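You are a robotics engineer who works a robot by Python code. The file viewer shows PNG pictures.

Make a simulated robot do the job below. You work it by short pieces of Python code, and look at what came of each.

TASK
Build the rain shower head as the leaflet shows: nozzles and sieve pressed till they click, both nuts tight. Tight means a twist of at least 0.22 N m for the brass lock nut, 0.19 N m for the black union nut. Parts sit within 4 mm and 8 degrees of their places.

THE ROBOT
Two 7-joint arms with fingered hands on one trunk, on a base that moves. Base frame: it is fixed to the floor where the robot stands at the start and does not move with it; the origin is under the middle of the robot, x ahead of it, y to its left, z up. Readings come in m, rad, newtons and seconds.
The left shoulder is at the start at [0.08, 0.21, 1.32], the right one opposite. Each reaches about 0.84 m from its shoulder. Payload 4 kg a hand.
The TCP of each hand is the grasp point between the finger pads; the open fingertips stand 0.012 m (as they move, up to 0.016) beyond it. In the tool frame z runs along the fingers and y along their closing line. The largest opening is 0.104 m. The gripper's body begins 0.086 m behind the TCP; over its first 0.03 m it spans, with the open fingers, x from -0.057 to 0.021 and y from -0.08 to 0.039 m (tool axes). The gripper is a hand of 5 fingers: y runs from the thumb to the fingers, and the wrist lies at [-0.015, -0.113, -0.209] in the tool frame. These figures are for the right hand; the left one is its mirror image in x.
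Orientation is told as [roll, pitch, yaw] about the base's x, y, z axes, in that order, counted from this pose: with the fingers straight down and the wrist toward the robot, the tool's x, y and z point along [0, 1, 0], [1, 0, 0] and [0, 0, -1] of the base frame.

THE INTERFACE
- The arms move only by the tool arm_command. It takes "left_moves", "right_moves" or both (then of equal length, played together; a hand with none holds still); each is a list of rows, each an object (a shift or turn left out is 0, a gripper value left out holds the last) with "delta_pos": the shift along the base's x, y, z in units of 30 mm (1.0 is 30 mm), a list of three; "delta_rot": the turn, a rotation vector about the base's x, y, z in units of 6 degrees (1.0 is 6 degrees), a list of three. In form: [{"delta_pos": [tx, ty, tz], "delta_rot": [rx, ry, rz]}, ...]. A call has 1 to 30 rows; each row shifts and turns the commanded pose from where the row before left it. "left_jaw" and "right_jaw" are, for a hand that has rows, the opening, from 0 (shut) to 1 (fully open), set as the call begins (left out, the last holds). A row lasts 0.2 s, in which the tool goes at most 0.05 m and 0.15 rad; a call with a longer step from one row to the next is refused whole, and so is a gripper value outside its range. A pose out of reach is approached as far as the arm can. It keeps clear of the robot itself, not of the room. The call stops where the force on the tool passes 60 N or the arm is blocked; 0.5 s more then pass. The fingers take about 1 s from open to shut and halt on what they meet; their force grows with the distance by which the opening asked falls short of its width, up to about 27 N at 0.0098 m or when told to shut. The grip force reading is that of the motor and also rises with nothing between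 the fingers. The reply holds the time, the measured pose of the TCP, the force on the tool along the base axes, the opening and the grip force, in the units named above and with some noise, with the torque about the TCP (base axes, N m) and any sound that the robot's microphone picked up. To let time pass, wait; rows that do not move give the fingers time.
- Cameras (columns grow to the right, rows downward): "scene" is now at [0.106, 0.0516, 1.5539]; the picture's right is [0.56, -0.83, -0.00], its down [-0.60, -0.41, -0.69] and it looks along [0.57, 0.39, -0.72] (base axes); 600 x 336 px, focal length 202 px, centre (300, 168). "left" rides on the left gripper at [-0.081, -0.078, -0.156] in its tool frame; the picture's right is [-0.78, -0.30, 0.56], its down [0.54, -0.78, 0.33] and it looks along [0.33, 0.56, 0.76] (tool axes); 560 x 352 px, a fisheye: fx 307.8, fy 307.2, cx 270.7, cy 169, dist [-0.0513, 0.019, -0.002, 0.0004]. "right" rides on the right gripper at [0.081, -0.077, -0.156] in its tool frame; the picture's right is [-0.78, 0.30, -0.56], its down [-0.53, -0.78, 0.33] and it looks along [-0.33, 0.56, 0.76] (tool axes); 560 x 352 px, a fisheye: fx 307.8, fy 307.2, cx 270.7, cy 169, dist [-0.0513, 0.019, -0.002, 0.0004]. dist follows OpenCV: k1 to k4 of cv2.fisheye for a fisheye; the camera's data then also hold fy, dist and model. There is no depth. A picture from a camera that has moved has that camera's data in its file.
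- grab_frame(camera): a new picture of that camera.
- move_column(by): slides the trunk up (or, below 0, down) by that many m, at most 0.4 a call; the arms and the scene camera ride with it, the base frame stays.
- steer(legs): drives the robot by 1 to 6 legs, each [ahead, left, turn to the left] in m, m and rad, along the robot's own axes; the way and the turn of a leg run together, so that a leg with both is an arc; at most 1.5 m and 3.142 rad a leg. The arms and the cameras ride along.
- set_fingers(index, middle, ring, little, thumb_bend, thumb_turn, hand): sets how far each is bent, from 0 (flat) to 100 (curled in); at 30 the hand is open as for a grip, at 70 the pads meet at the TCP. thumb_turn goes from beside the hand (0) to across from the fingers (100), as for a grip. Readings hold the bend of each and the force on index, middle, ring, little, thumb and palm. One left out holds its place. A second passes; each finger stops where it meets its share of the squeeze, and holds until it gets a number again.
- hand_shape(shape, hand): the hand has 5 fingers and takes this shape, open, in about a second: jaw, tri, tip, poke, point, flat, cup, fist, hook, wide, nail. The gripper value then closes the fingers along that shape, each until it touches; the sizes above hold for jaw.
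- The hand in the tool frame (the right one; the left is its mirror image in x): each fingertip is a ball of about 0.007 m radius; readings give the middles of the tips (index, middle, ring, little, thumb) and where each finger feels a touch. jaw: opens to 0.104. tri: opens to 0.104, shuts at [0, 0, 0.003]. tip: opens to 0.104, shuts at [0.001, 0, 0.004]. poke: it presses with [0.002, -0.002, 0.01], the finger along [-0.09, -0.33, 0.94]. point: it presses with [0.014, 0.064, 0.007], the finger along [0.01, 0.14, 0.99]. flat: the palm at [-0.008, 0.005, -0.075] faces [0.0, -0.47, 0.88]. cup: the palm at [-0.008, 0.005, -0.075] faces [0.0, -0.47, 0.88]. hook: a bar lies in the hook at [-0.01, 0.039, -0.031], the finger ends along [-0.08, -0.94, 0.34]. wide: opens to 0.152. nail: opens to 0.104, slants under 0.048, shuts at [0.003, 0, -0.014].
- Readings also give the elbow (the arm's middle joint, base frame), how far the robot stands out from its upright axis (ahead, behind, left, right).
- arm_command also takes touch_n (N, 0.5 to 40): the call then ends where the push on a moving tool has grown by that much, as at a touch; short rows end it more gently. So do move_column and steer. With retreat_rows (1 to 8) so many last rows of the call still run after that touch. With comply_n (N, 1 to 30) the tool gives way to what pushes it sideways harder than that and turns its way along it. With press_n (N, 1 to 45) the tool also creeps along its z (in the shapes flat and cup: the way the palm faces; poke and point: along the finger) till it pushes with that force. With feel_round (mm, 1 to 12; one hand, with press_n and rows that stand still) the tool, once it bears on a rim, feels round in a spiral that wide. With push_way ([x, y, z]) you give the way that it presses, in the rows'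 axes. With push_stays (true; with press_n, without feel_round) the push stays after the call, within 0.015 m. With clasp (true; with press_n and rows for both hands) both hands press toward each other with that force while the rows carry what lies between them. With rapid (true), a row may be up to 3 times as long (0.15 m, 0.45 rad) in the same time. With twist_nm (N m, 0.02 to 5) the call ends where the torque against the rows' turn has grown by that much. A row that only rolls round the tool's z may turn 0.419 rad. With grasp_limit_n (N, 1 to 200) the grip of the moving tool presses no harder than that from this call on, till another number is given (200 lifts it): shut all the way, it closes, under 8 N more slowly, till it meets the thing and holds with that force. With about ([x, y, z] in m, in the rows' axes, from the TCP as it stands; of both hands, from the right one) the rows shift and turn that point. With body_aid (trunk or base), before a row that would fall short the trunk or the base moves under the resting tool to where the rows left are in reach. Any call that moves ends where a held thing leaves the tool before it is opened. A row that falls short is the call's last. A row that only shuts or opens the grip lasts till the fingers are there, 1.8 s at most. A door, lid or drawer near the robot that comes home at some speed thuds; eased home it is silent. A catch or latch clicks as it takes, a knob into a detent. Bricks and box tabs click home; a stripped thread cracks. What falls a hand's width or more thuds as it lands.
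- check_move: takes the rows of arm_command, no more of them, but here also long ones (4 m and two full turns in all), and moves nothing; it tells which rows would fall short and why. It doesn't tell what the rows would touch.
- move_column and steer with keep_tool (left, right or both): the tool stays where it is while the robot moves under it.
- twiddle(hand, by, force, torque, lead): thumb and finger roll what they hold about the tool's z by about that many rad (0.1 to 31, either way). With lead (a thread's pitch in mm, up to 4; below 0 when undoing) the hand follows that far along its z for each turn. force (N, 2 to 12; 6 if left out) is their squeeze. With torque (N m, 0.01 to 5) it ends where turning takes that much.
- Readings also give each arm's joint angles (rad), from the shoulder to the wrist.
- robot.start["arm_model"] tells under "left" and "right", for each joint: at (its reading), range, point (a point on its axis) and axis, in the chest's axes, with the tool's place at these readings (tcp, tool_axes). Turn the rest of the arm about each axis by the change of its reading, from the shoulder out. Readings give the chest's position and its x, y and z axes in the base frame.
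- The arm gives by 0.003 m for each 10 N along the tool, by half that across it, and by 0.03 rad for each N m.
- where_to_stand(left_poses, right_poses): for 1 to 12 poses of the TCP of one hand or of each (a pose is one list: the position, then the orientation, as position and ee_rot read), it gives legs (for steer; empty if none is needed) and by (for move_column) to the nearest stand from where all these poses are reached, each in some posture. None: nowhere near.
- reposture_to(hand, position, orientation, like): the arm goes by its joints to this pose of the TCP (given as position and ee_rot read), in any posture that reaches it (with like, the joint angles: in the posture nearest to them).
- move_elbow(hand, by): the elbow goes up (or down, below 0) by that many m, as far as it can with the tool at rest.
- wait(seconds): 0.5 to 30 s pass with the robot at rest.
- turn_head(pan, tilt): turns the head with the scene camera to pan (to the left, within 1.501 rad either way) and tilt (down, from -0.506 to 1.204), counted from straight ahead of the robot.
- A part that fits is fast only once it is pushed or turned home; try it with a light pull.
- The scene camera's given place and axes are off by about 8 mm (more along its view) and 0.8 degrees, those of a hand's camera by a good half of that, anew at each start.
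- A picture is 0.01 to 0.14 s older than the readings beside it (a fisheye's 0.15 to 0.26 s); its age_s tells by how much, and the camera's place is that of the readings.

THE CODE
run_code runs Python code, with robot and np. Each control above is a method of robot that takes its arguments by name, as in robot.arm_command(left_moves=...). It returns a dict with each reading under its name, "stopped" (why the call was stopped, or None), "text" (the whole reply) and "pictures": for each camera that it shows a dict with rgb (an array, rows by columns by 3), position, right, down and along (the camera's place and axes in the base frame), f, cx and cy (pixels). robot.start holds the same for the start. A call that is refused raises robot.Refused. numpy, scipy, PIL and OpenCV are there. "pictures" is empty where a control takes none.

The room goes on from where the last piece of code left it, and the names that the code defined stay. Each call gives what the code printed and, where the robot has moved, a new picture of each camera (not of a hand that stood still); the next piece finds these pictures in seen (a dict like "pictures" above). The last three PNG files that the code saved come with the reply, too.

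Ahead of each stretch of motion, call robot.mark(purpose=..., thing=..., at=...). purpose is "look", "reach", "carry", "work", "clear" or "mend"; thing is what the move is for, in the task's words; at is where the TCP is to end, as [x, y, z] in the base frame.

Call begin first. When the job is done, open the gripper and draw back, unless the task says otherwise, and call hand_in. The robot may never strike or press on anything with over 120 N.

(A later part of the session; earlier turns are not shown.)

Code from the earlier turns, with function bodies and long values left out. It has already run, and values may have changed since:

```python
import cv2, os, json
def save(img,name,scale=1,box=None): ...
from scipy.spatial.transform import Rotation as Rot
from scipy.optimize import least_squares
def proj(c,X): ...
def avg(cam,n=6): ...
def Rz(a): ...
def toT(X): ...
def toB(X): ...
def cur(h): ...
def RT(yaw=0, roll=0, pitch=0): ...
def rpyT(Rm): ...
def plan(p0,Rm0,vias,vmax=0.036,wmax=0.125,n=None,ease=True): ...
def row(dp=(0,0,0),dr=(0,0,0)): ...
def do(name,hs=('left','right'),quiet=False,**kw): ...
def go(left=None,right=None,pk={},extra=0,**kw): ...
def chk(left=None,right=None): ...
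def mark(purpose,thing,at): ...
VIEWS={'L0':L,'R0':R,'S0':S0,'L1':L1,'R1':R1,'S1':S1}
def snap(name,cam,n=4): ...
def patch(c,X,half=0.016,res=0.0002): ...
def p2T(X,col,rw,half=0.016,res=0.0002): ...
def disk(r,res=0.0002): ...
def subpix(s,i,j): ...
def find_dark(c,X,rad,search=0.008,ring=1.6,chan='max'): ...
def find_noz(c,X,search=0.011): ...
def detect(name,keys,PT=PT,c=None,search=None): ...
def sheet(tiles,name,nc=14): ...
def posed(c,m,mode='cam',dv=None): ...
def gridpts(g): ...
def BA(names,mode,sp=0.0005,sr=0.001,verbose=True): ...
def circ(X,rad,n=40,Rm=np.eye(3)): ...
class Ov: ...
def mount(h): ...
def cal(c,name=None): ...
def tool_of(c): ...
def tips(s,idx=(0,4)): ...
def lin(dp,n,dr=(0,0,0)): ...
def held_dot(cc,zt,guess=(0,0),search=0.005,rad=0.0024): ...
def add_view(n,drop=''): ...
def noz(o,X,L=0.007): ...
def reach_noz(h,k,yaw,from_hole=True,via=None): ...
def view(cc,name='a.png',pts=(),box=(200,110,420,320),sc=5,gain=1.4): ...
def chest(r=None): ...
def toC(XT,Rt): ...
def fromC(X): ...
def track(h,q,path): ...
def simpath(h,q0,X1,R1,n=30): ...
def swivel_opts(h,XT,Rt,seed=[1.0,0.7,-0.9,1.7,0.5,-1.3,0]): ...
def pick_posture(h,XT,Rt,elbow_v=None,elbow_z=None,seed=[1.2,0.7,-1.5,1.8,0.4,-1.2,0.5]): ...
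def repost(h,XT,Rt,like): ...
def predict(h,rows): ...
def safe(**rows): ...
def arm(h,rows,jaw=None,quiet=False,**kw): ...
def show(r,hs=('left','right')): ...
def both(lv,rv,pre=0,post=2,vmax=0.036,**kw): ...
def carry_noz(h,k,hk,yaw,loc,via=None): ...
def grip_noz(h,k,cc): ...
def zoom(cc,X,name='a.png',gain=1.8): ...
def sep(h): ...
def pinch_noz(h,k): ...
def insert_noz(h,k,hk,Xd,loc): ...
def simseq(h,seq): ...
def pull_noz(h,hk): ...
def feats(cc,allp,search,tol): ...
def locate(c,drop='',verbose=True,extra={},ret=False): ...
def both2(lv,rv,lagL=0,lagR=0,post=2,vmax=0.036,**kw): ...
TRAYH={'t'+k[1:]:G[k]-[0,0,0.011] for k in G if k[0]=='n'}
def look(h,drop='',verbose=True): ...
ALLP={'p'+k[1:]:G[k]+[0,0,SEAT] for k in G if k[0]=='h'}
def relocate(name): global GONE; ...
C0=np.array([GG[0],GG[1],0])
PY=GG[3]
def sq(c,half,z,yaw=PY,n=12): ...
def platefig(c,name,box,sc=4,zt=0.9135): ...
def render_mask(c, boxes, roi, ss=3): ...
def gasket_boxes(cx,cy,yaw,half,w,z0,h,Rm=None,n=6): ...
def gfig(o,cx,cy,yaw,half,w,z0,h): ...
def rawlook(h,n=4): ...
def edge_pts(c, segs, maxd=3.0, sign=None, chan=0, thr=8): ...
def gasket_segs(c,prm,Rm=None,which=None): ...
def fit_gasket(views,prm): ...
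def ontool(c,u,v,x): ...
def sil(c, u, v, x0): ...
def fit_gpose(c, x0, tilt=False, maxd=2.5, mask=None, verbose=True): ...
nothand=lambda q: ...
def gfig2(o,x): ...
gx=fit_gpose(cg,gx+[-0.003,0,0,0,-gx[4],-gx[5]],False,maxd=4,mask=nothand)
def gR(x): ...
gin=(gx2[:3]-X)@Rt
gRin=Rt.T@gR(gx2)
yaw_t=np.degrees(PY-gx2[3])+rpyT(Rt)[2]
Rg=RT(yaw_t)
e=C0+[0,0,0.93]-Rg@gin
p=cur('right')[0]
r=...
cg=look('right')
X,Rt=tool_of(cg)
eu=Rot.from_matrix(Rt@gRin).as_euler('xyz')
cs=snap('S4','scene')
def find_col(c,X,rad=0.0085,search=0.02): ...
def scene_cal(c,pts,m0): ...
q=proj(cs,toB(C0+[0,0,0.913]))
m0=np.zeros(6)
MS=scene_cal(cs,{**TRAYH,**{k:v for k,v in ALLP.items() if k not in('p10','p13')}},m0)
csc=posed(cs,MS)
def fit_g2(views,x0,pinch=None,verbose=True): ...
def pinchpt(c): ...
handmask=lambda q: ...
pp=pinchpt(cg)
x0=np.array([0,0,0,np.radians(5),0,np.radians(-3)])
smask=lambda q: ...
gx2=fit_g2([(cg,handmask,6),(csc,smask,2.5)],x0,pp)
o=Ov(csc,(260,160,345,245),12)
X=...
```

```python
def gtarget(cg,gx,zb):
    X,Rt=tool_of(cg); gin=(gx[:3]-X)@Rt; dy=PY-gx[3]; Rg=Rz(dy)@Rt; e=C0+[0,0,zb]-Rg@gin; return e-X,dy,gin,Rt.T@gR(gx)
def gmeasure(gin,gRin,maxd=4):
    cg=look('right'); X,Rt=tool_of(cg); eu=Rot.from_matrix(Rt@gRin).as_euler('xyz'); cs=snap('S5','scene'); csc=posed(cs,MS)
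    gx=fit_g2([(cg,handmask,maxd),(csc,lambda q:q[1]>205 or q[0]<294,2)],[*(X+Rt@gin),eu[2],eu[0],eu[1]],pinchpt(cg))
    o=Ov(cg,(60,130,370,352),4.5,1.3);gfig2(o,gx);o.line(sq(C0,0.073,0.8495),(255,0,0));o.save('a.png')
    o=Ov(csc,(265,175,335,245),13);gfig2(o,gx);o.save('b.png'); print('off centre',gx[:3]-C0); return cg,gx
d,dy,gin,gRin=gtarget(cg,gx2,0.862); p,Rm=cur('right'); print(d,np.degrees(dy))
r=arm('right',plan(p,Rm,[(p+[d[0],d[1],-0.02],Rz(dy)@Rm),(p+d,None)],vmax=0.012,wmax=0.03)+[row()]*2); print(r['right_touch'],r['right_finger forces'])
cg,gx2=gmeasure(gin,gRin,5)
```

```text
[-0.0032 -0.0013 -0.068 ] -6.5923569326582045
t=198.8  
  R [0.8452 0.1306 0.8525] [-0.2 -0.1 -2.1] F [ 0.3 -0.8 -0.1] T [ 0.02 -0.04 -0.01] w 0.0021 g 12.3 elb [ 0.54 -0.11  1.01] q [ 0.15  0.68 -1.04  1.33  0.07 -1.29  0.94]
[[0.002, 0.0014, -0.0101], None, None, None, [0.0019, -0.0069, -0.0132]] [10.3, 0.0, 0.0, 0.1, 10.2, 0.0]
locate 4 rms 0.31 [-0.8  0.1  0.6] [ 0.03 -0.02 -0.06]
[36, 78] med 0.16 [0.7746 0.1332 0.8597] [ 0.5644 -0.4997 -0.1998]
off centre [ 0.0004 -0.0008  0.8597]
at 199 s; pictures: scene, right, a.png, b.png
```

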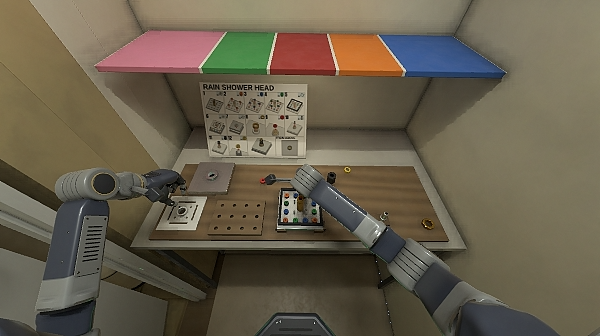

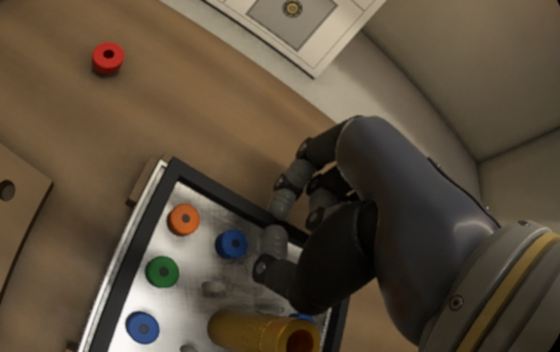

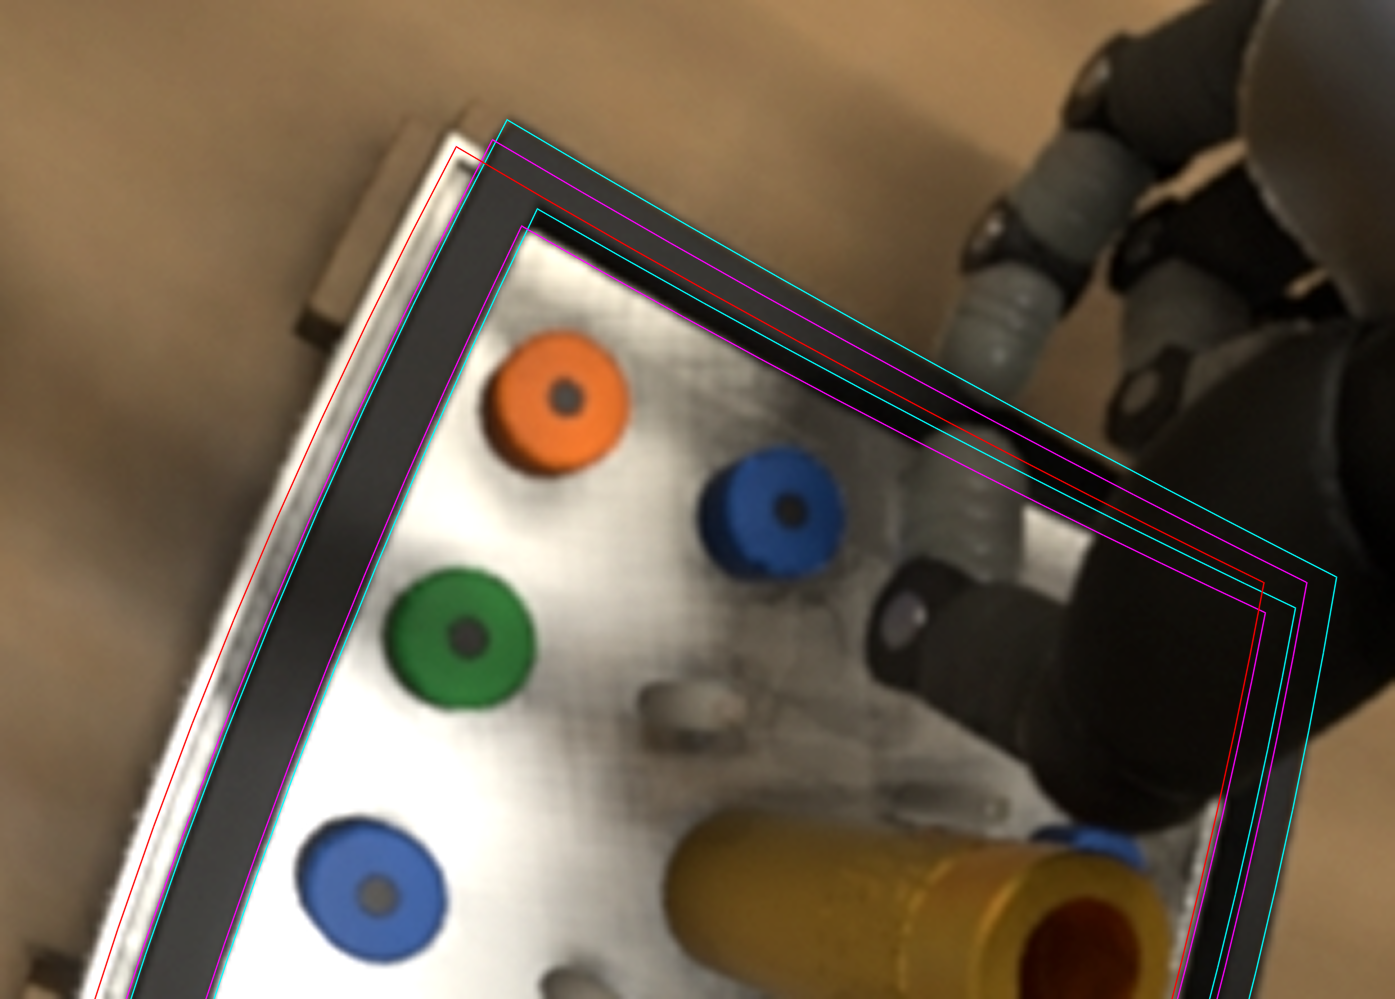

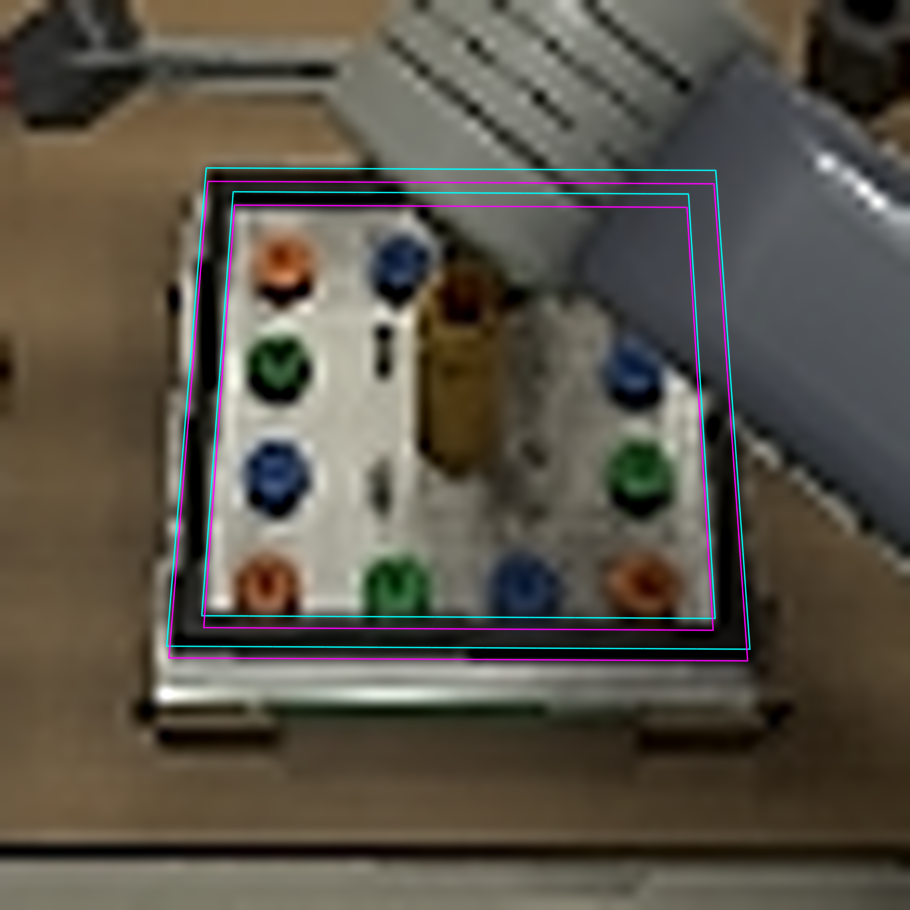

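```python
d,dy,gin,gRin=gtarget(cg,gx2,0.8462); print(d,np.degrees(dy))
r=arm('right',[row([d[0],d[1],-0.002],[0,0,dy])]+lin([0,0,d[2]+0.002],6)+[row()],touch_n=2.5); print(r['right_touch'],r['right_finger forces'])
r=do('wait',seconds=0.5,hs=['right'])
cg,gx2=gmeasure(gin,gRin,3)
```

```text
[-0.0003  0.001  -0.0135] 0.20146815493257447
t=200.8 STOP: stopped in row 7 (right hand): the force on the tool changed by as much as was asked; the commanded pose now lies on the row's line, as far along as the tool got 
  R [0.8445 0.133  0.8432] [-0.2 -0.1 -2.2] F [ 0.8  0.2 -0.5] T [ 0.01 -0.02  0.02] w 0.0027 g 12.0 elb [ 0.54 -0.11  1.01] q [ 0.14  0.67 -1.05  1.31  0.05 -1.26  0.95]
[[0.0014, 0.0008, -0.0095], None, None, None, [0.0014, -0.0069, -0.0133]] [11.4, 0.1, 0.0, 0.0, 11.1, 0.1]
t=201.3  
  R [0.8445 0.133  0.8432] [-0.2 -0.1 -2.2] F [-0.1 -0.7 -0.8] T [-0.01 -0.05 -0.05] w 0.0027 g 11.5 elb [ 0.54 -0.11  1.01] q [ 0.14  0.67 -1.05  1.31  0.05 -1.26  0.95]
locate 4 rms 0.34 [-0.1 -0.4  0.5] [ 0.01 -0.03 -0.05]
[33, 79] med 0.15 [0.7736 0.1352 0.8515] [ 0.7221 -0.1256 -0.8764]
off centre [-0.0007  0.0013  0.8515]
at 201 s; pictures: scene, right, a.png, b.png
```

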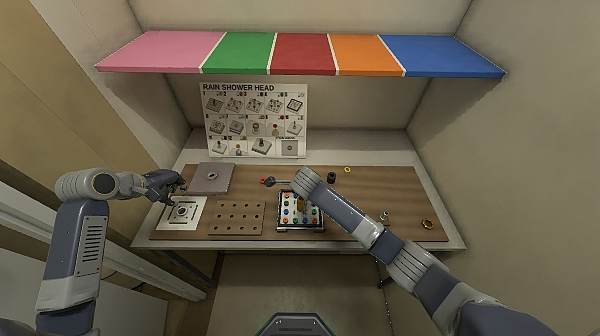

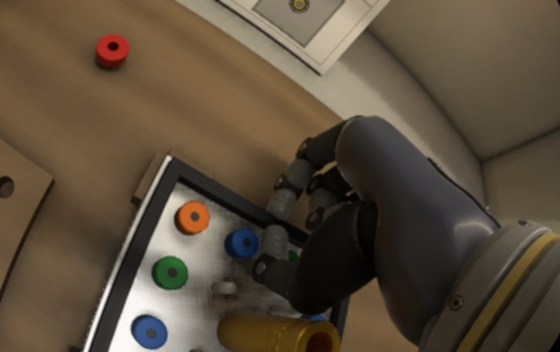

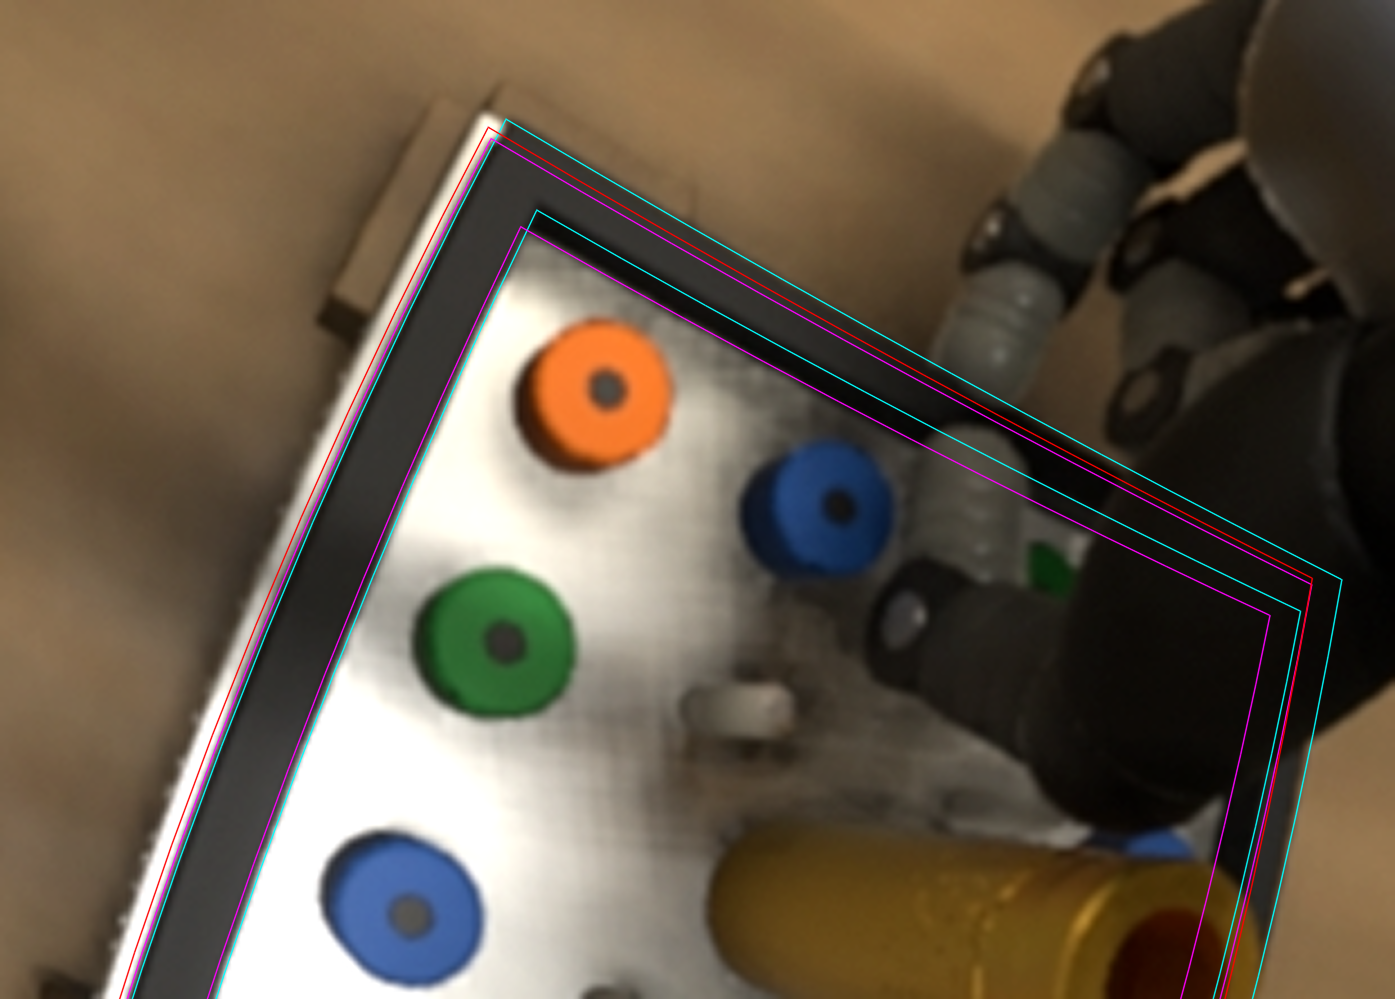

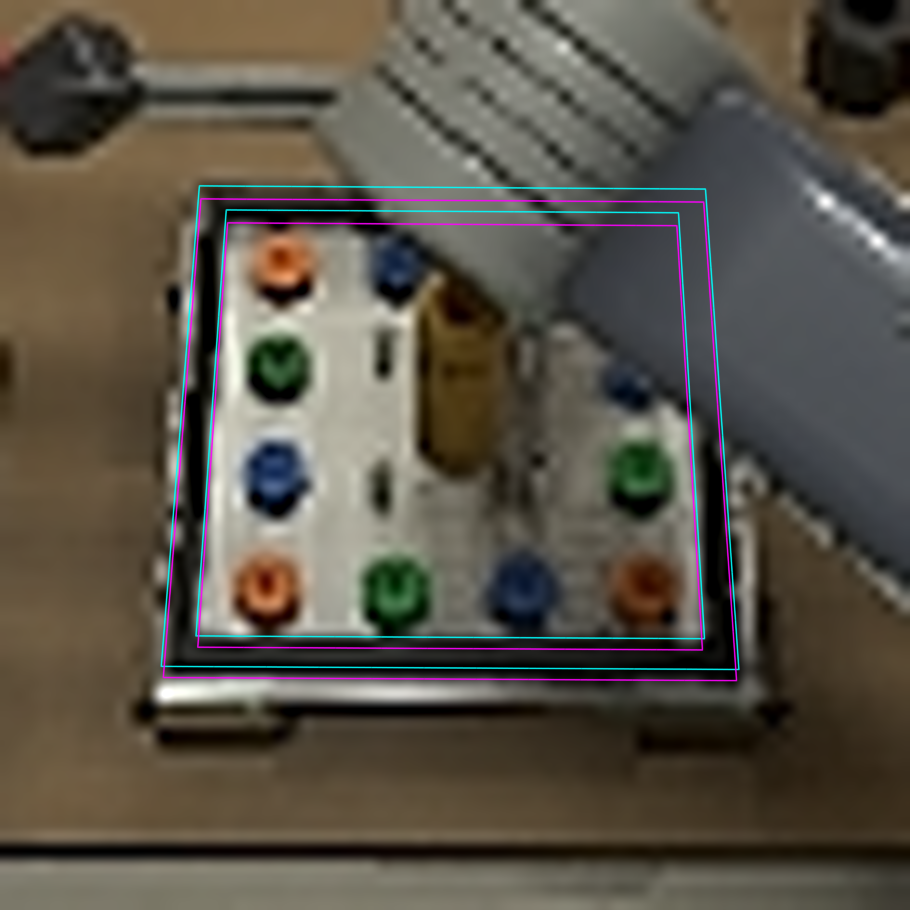

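```python
r=arm('right',[row([0.0005,-0.0011,-0.001]),row([0,0,-0.001]),row(),row()]); print(r['right_mean force'])
cg,gx2=gmeasure(gin,gRin,3)
if np.abs(gx2[:2]-C0[:2]).max()<0.0014:
    mark('clear','gasket',cur('right')[0]+[0,0,0.03])
    r=arm('right',[row()]*2,jaw=0.145); print(r.get('right_touch'),r['right_finger forces'],r['right_fingertips'])
    r=arm('right',lin([0,0,0.024],4)+[row()]*2,touch_n=4)
    cg=look('right'); csc=posed(snap('S5','scene'),MS)
    gx3=fit_g2([(cg,handmask,3),(csc,lambda q:q[1]>205 or q[0]<294,2)],[C0[0],C0[1],0.8463,PY,0,0]); print(gx3[:3]-C0)
    o=Ov(cg,(60,130,370,352),4.5,1.3);gfig2(o,gx3);o.save('a.png')
    o=Ov(csc,(265,175,335,245),13);o.save('b.png')
```

```text
t=202.3  
  R [0.8438 0.1319 0.8435] [-0.1 -0.1 -2.1] F [-0.   1.7  2.8] T [-0.02 -0.   -0.04] w 0.0024 g 12.1 elb [ 0.54 -0.11  1.01] q [ 0.15  0.66 -1.05  1.31  0.05 -1.26  0.94]
[-0.57, 1.63, 2.71]
locate 4 rms 0.35 [ 0.7  0.2 -0.1] [ 0.   -0.03 -0.05]
[35, 78] med 0.19 [0.774  0.1365 0.8495] [-0.9253 -0.1812 -1.9624]
off centre [-0.0002  0.0026  0.8495]
at 202 s; pictures: scene, a.png, b.png
```

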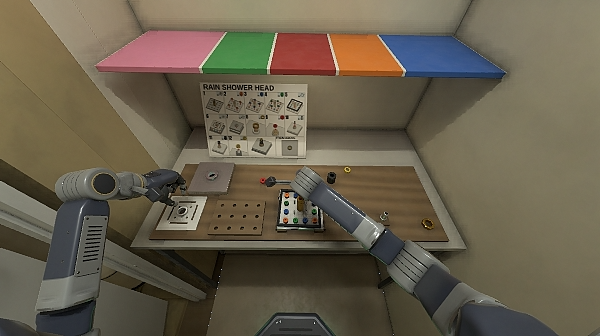

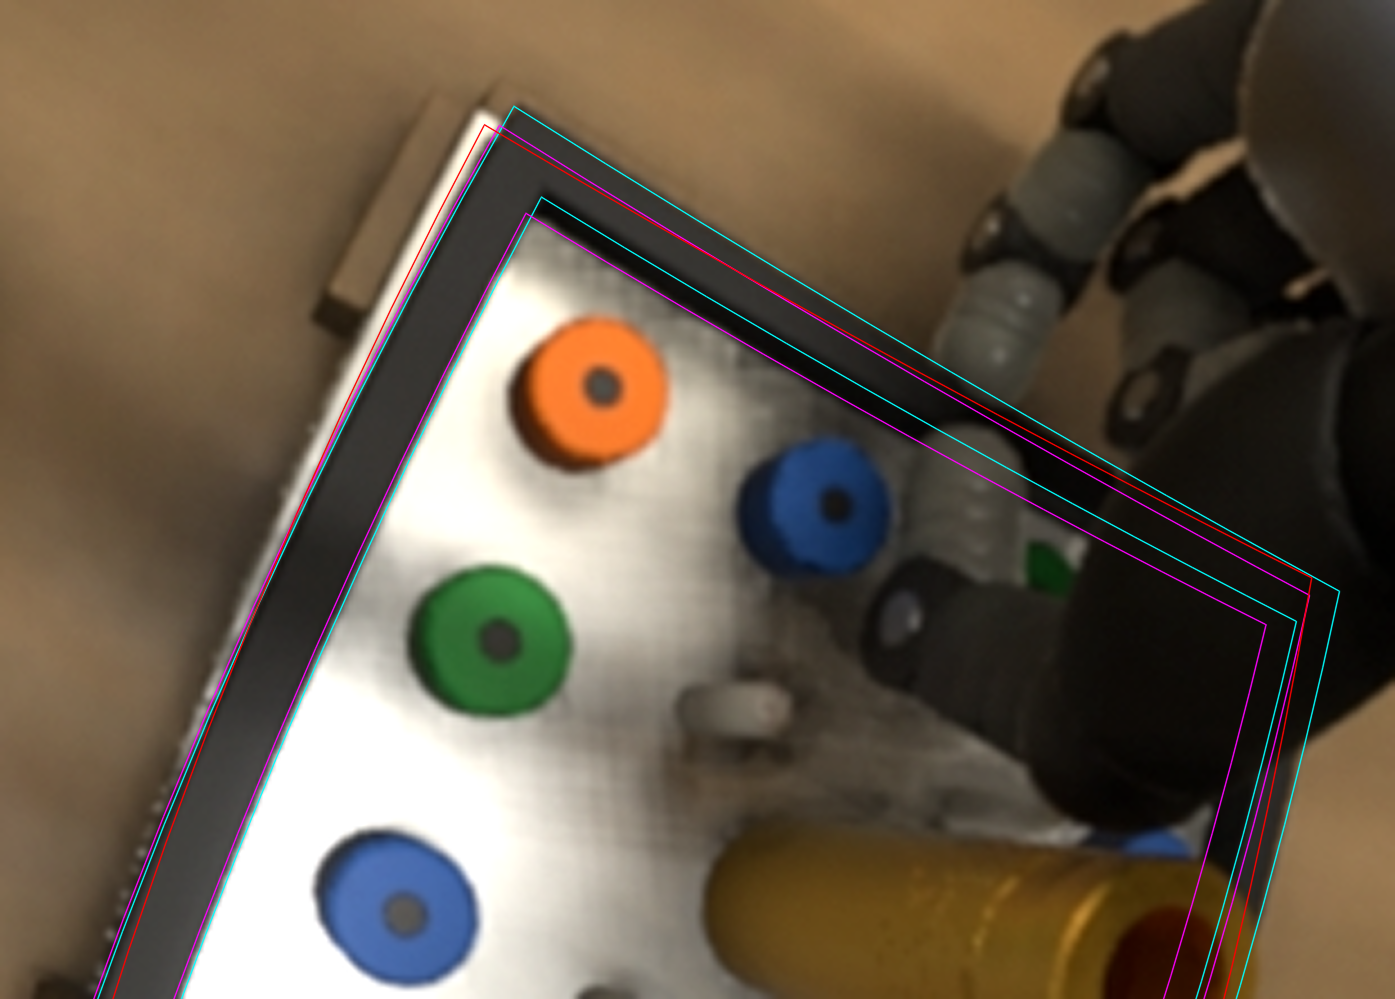

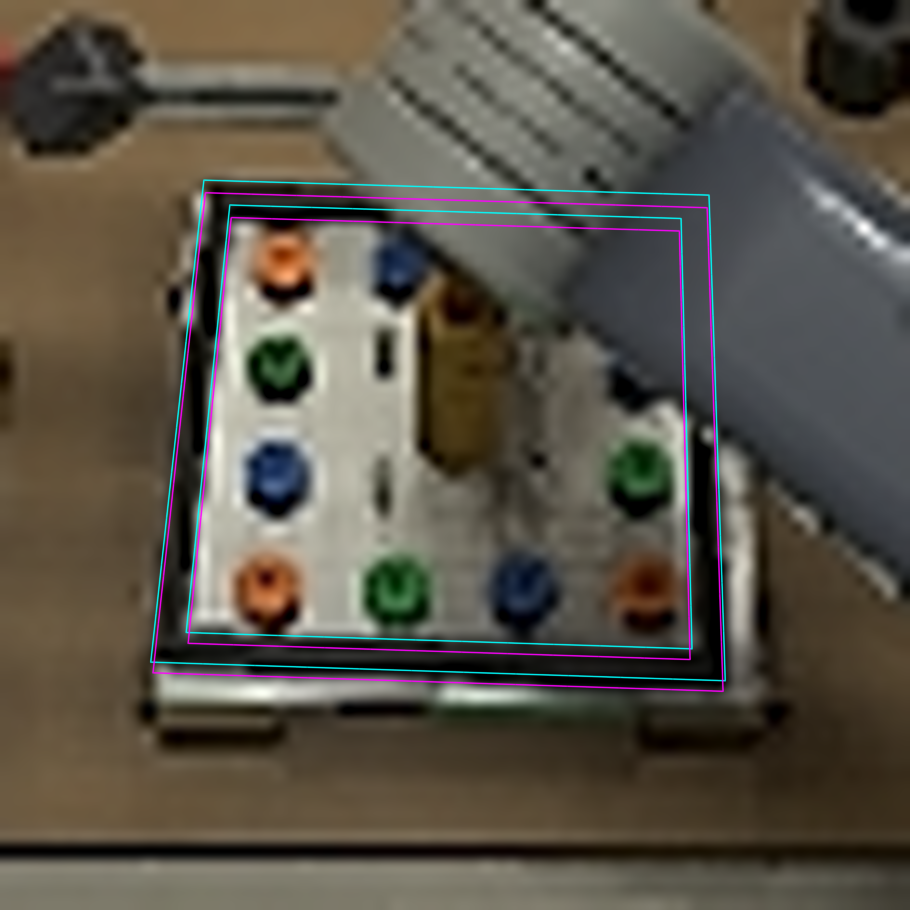

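```python
r=arm('right',[row([0,0.0005,0.0018]),row(),row(),row()]); print(r['right_mean force'])
X,Rt=tool_of(cg); gin=(gx2[:3]-X)@Rt; gRin=Rt.T@gR(gx2)
cg,gx2=gmeasure(gin,gRin,4)
```

```text
t=203.2  
  R [0.8437 0.1318 0.8437] [-0.2  0.  -2.2] F [-0.6  0.3 -0.2] T [-0.   -0.03  0.05] w 0.0024 g 12.1 elb [ 0.54 -0.11  1.01] q [ 0.14  0.67 -1.04  1.31  0.05 -1.26  0.94]
[-0.58, 1.02, 0.28]
locate 4 rms 0.32 [ 0.7  0.1 -0.1] [ 0.01 -0.03 -0.06]
[35, 78] med 0.18 [0.7739 0.1366 0.8501] [-0.9899 -0.225  -1.7257]
off centre [-0.0004  0.0027  0.8501]
at 203 s; pictures: scene, a.png, b.png
```

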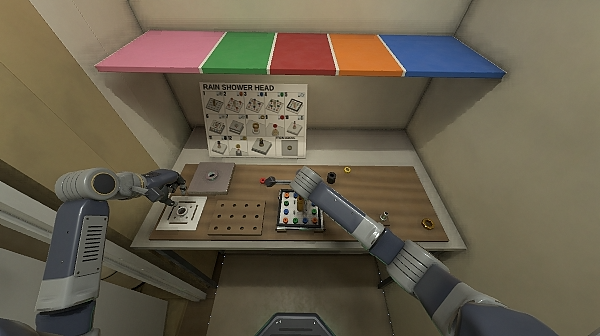

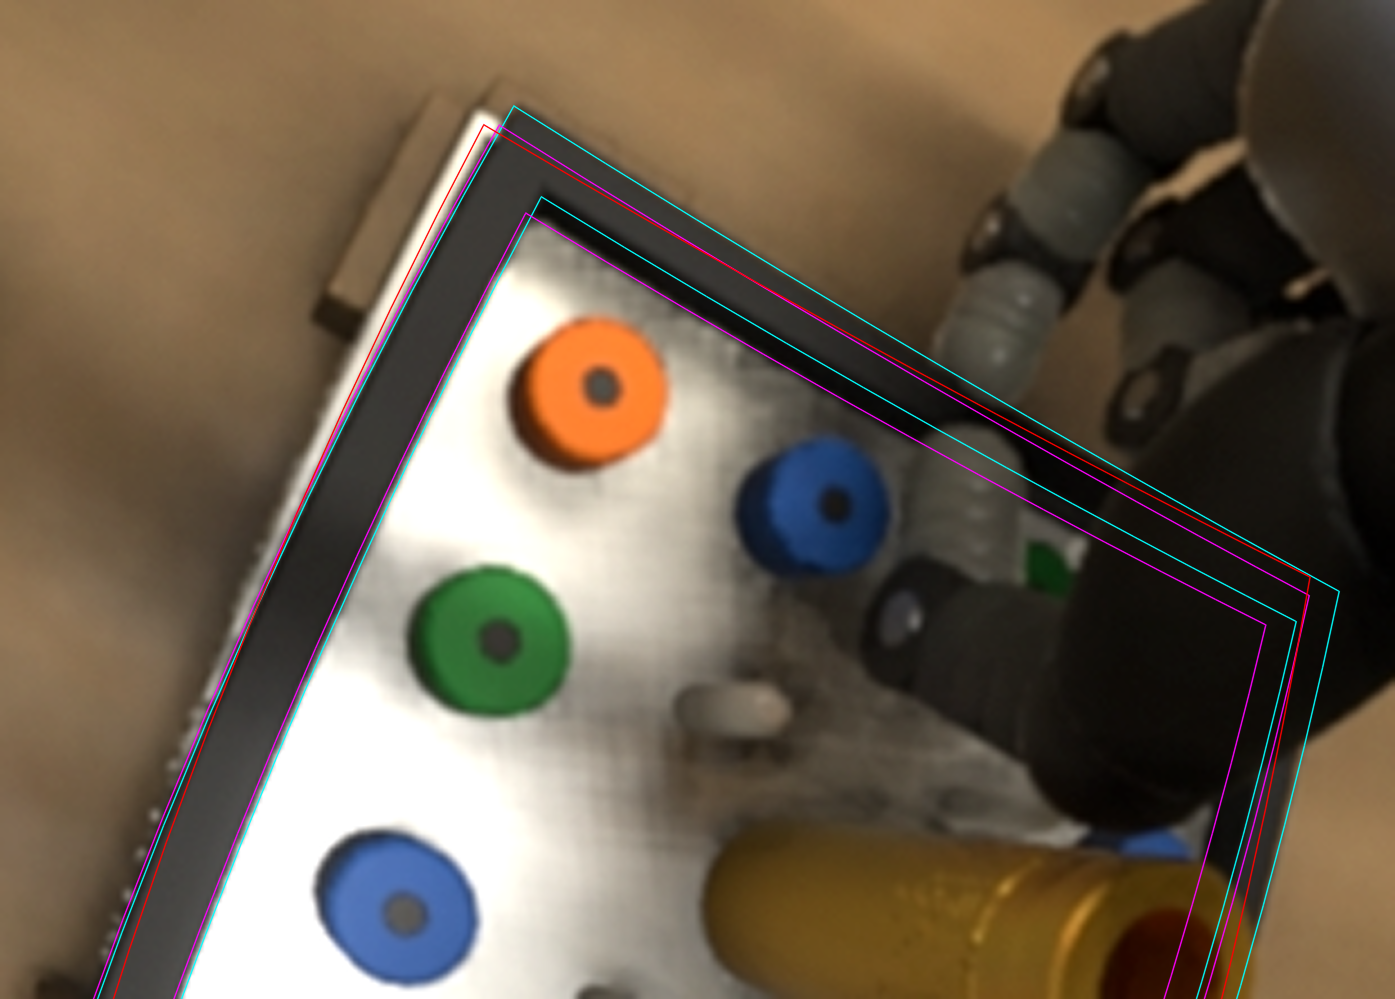

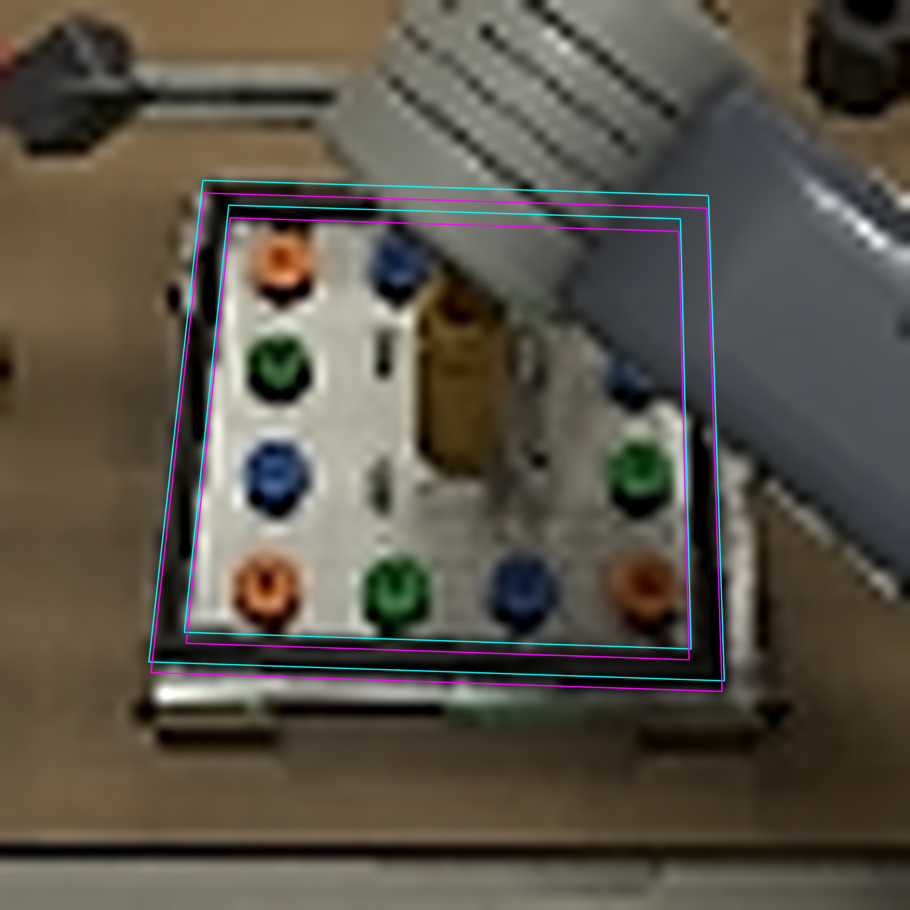

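```python
X,Rt=tool_of(cg); gin=(gx2[:3]-X)@Rt; gRin=Rt.T@gR(gx2)
r=arm('right',[row([0,0,0.002]),row([0.0003,-0.0004,0],[0,0,np.radians(0.9)]),row([0,0,0],[0,0,np.radians(0.9)]),row(),row(),row()]); print(r['right_mean force'])
cg,gx2=gmeasure(gin,gRin,4)
```

```text
t=204.5  
  R [0.845  0.1323 0.845 ] [ 0.3  0.2 -0.3] F [0.1 0.4 0.1] T [ 0.   -0.09  0.06] w 0.0024 g 12.4 elb [ 0.54 -0.11  1.01] q [ 0.16  0.66 -1.05  1.32  0.07 -1.24  0.91]
[0.19, -0.12, -0.55]
locate 4 rms 0.37 [-0.4 -0.3  0.4] [ 0.   -0.04 -0.1 ]
[31, 79] med 0.12 [0.7744 0.134  0.8514] [ 1.0561 -0.0701 -1.8759]
off centre [0.0001 0.0001 0.8514]
at 205 s; pictures: scene, a.png, b.png
```

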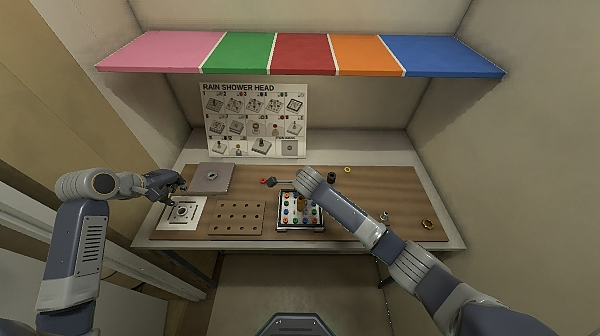

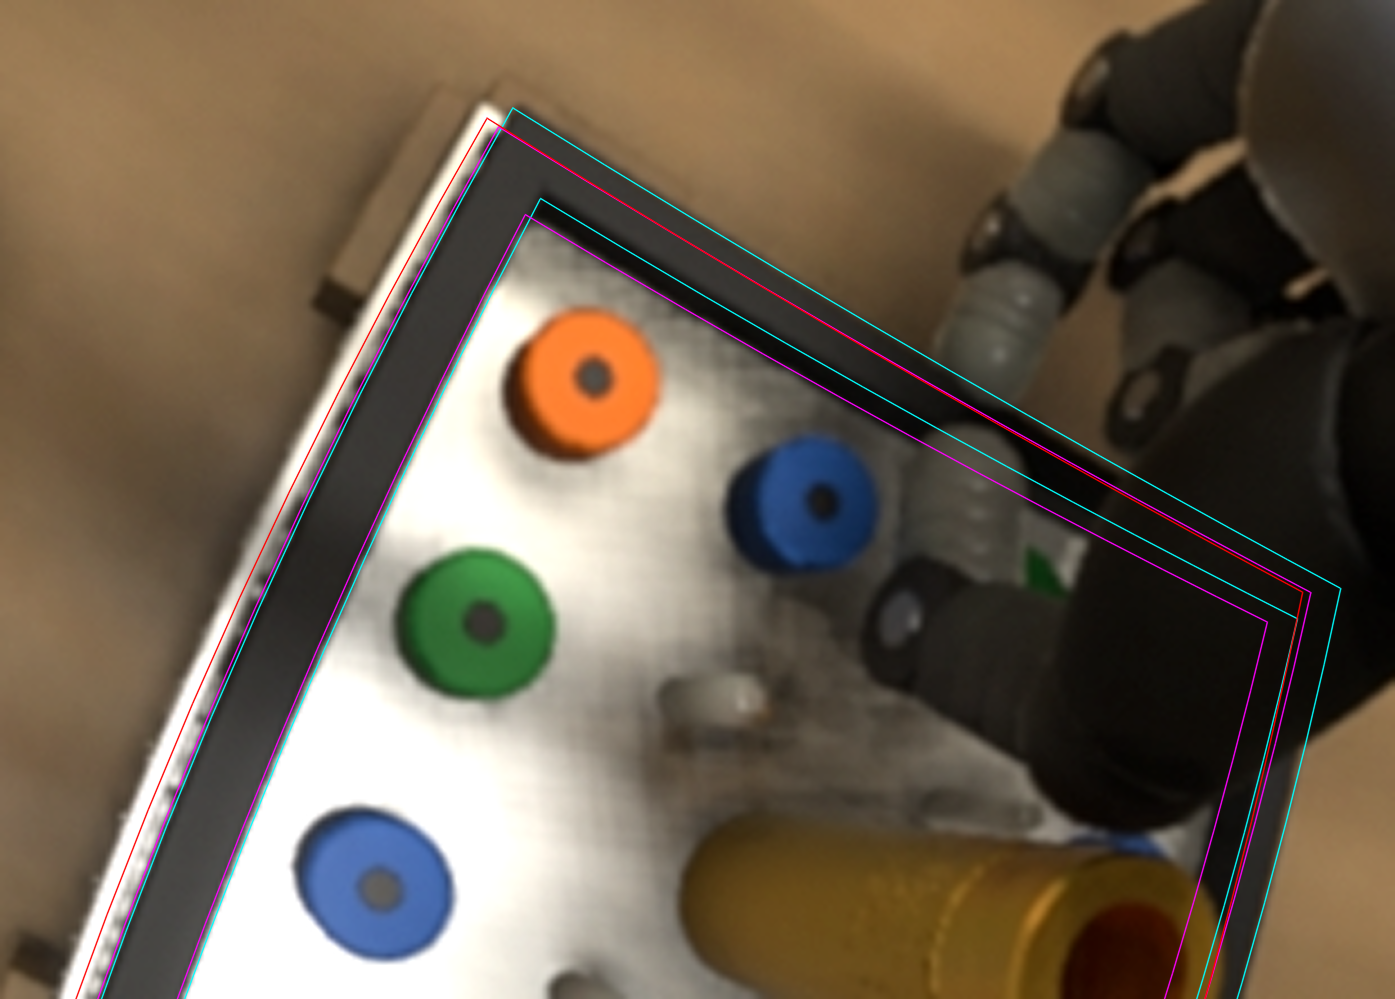

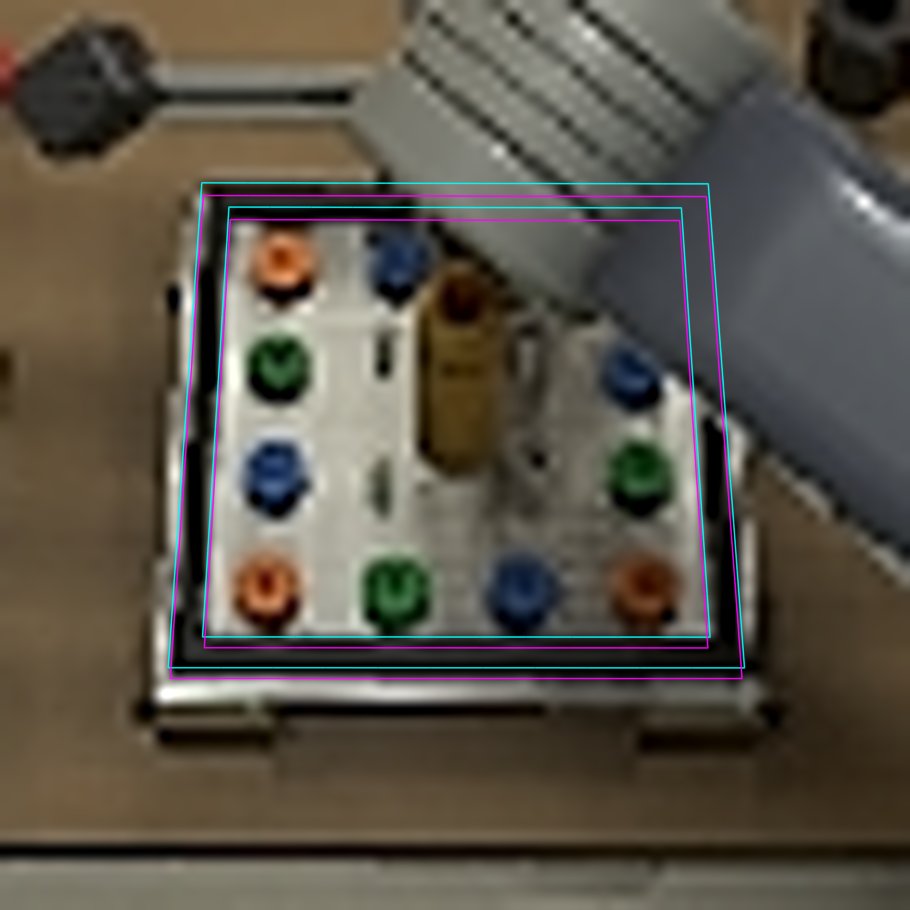

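```python
mark('clear','gasket',cur('right')[0]+[0,0,0.03])
r=arm('right',[row()]*2,jaw=0.145); print(r.get('right_touch'),r['right_finger forces'],r['right_fingertips'])
cg=look('right'); csc=posed(snap('S5','scene'),MS)
gx3=fit_g2([(cg,handmask,3),(csc,lambda q:q[1]>205 or q[0]<294,2)],[C0[0],C0[1],0.8463,PY,0,0]); print(gx3[:3]-C0)
o=Ov(cg,(60,130,370,352),4.5,1.3);gfig2(o,gx3);o.save('a.png')
o=Ov(csc,(265,175,335,245),13);o.save('b.png')
```

```text
t=206.0  
  R [0.8447 0.1329 0.8453] [ 0.3  0.2 -0.3] F [ 0.4  0.7 -0.1] T [-0.01  0.02 -0.01] w 0.017 g 0.0 elb [ 0.54 -0.11  1.01] q [ 0.16  0.66 -1.05  1.32  0.07 -1.25  0.91]
[None, None, None, None, [-0.0042, -0.0219, -0.0101]] [0.0, 0.0, 0.0, 0.0, 0.6, 0.0] [[0.0029, 0.015, -0.0128], [-0.0088, -0.0042, -0.0477], [-0.0248, -0.0075, -0.0585], [-0.0365, -0.0093, -0.0638], [0.0018, -0.0181, -0.0148]]
locate 5 rms 0.31 [-0.2 -0.8  0.7] [-0.04 -0.04 -0.2 ]
[37, 79] med 0.18 [0.7739 0.1378 0.85  ] [-2.29   -0.6092 -2.2605]
[-0.0003  0.0039  0.85  ]
at 206 s; pictures: scene, right, a.png, b.png
```

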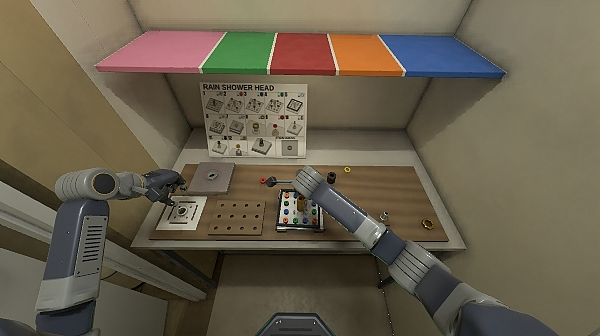

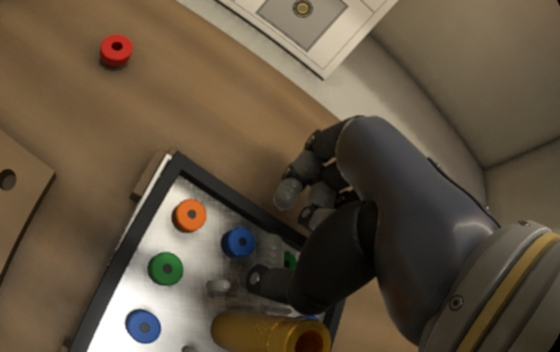

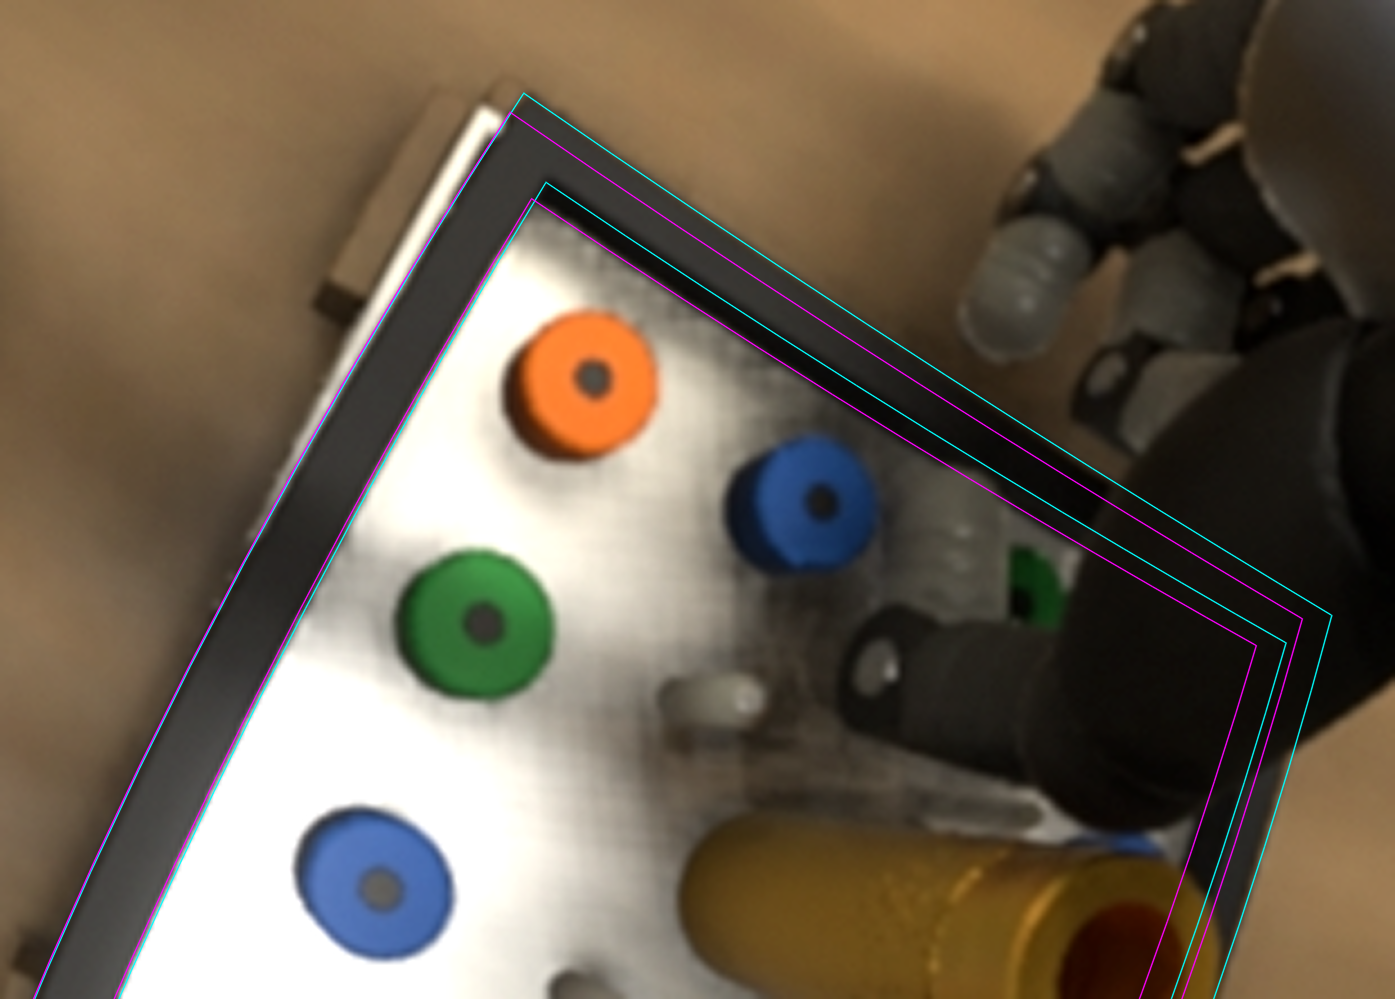

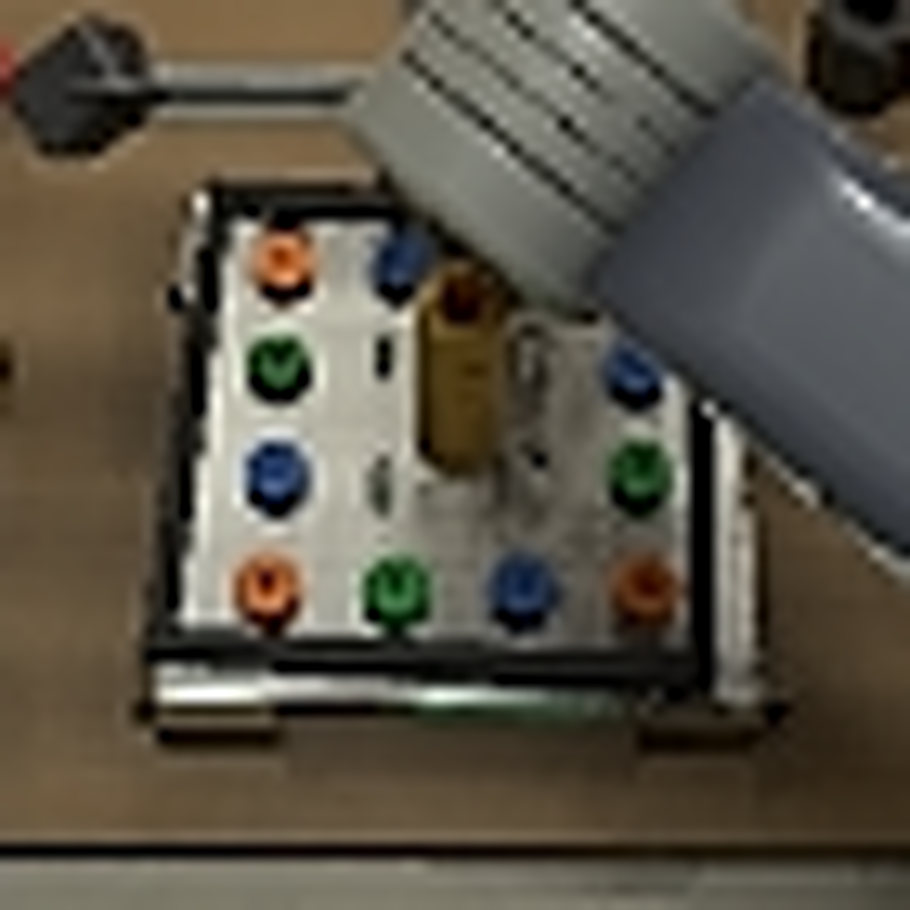

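```python
r=do('wait',seconds=0.6,hs=['right']); print(r.get('right_touch'),r['right_finger forces'])
def gfree(x0,h='right',mask=handmask,smask=lambda q:q[1]>205 or q[0]<294,box=(60,130,370,352),maxd=3):
    cg=look(h); csc=posed(snap('S5','scene'),MS)
    gx=fit_g2([(cg,mask,maxd),(csc,smask,2)],x0); print('off',gx[:3]-C0)
    for n,(a,b) in dict(NL=(-1,1),NR=(-1,-1),FL=(1,1),FR=(1,-1)).items():
        X=gx[:3]+gR(gx)@[a*.071,b*.071,0]; print(n,((X-C0)@Rz(PY)-[a*.071,b*.071,0]))
    o=Ov(cg,box,4.5,1.3);gfig2(o,gx);o.save('a.png')
    o=Ov(csc,(265,175,335,245),13);o.save('b.png'); return cg,gx
cg,gx3=gfree(gx3)
```

```text
t=206.6  
  R [0.845  0.1327 0.8452] [ 0.3  0.2 -0.3] F [0.3 0.3 0.4] T [0.01 0.02 0.01] w 0.018 g 0.0 elb [ 0.54 -0.11  1.01] q [ 0.16  0.66 -1.05  1.32  0.07 -1.25  0.91]
[None, None, None, None, [-0.0049, -0.022, -0.0102]] [0.1, 0.0, 0.1, 0.0, 0.6, 0.1]
locate 4 rms 0.35 [-0.4 -0.5  0.5] [ 0.   -0.05 -0.17]
[37, 80] med 0.17 [0.7738 0.1378 0.8501] [-2.2495 -0.3657 -2.1919]
off [-0.0004  0.0039  0.8501]
NL [0.0035 0.0075 0.8469]
NR [-0.004   0.0077  0.8478]
FL [0.0032 0.0001 0.8523]
FR [-0.0043  0.0003  0.8532]
at 207 s; pictures: scene, a.png, b.png
```

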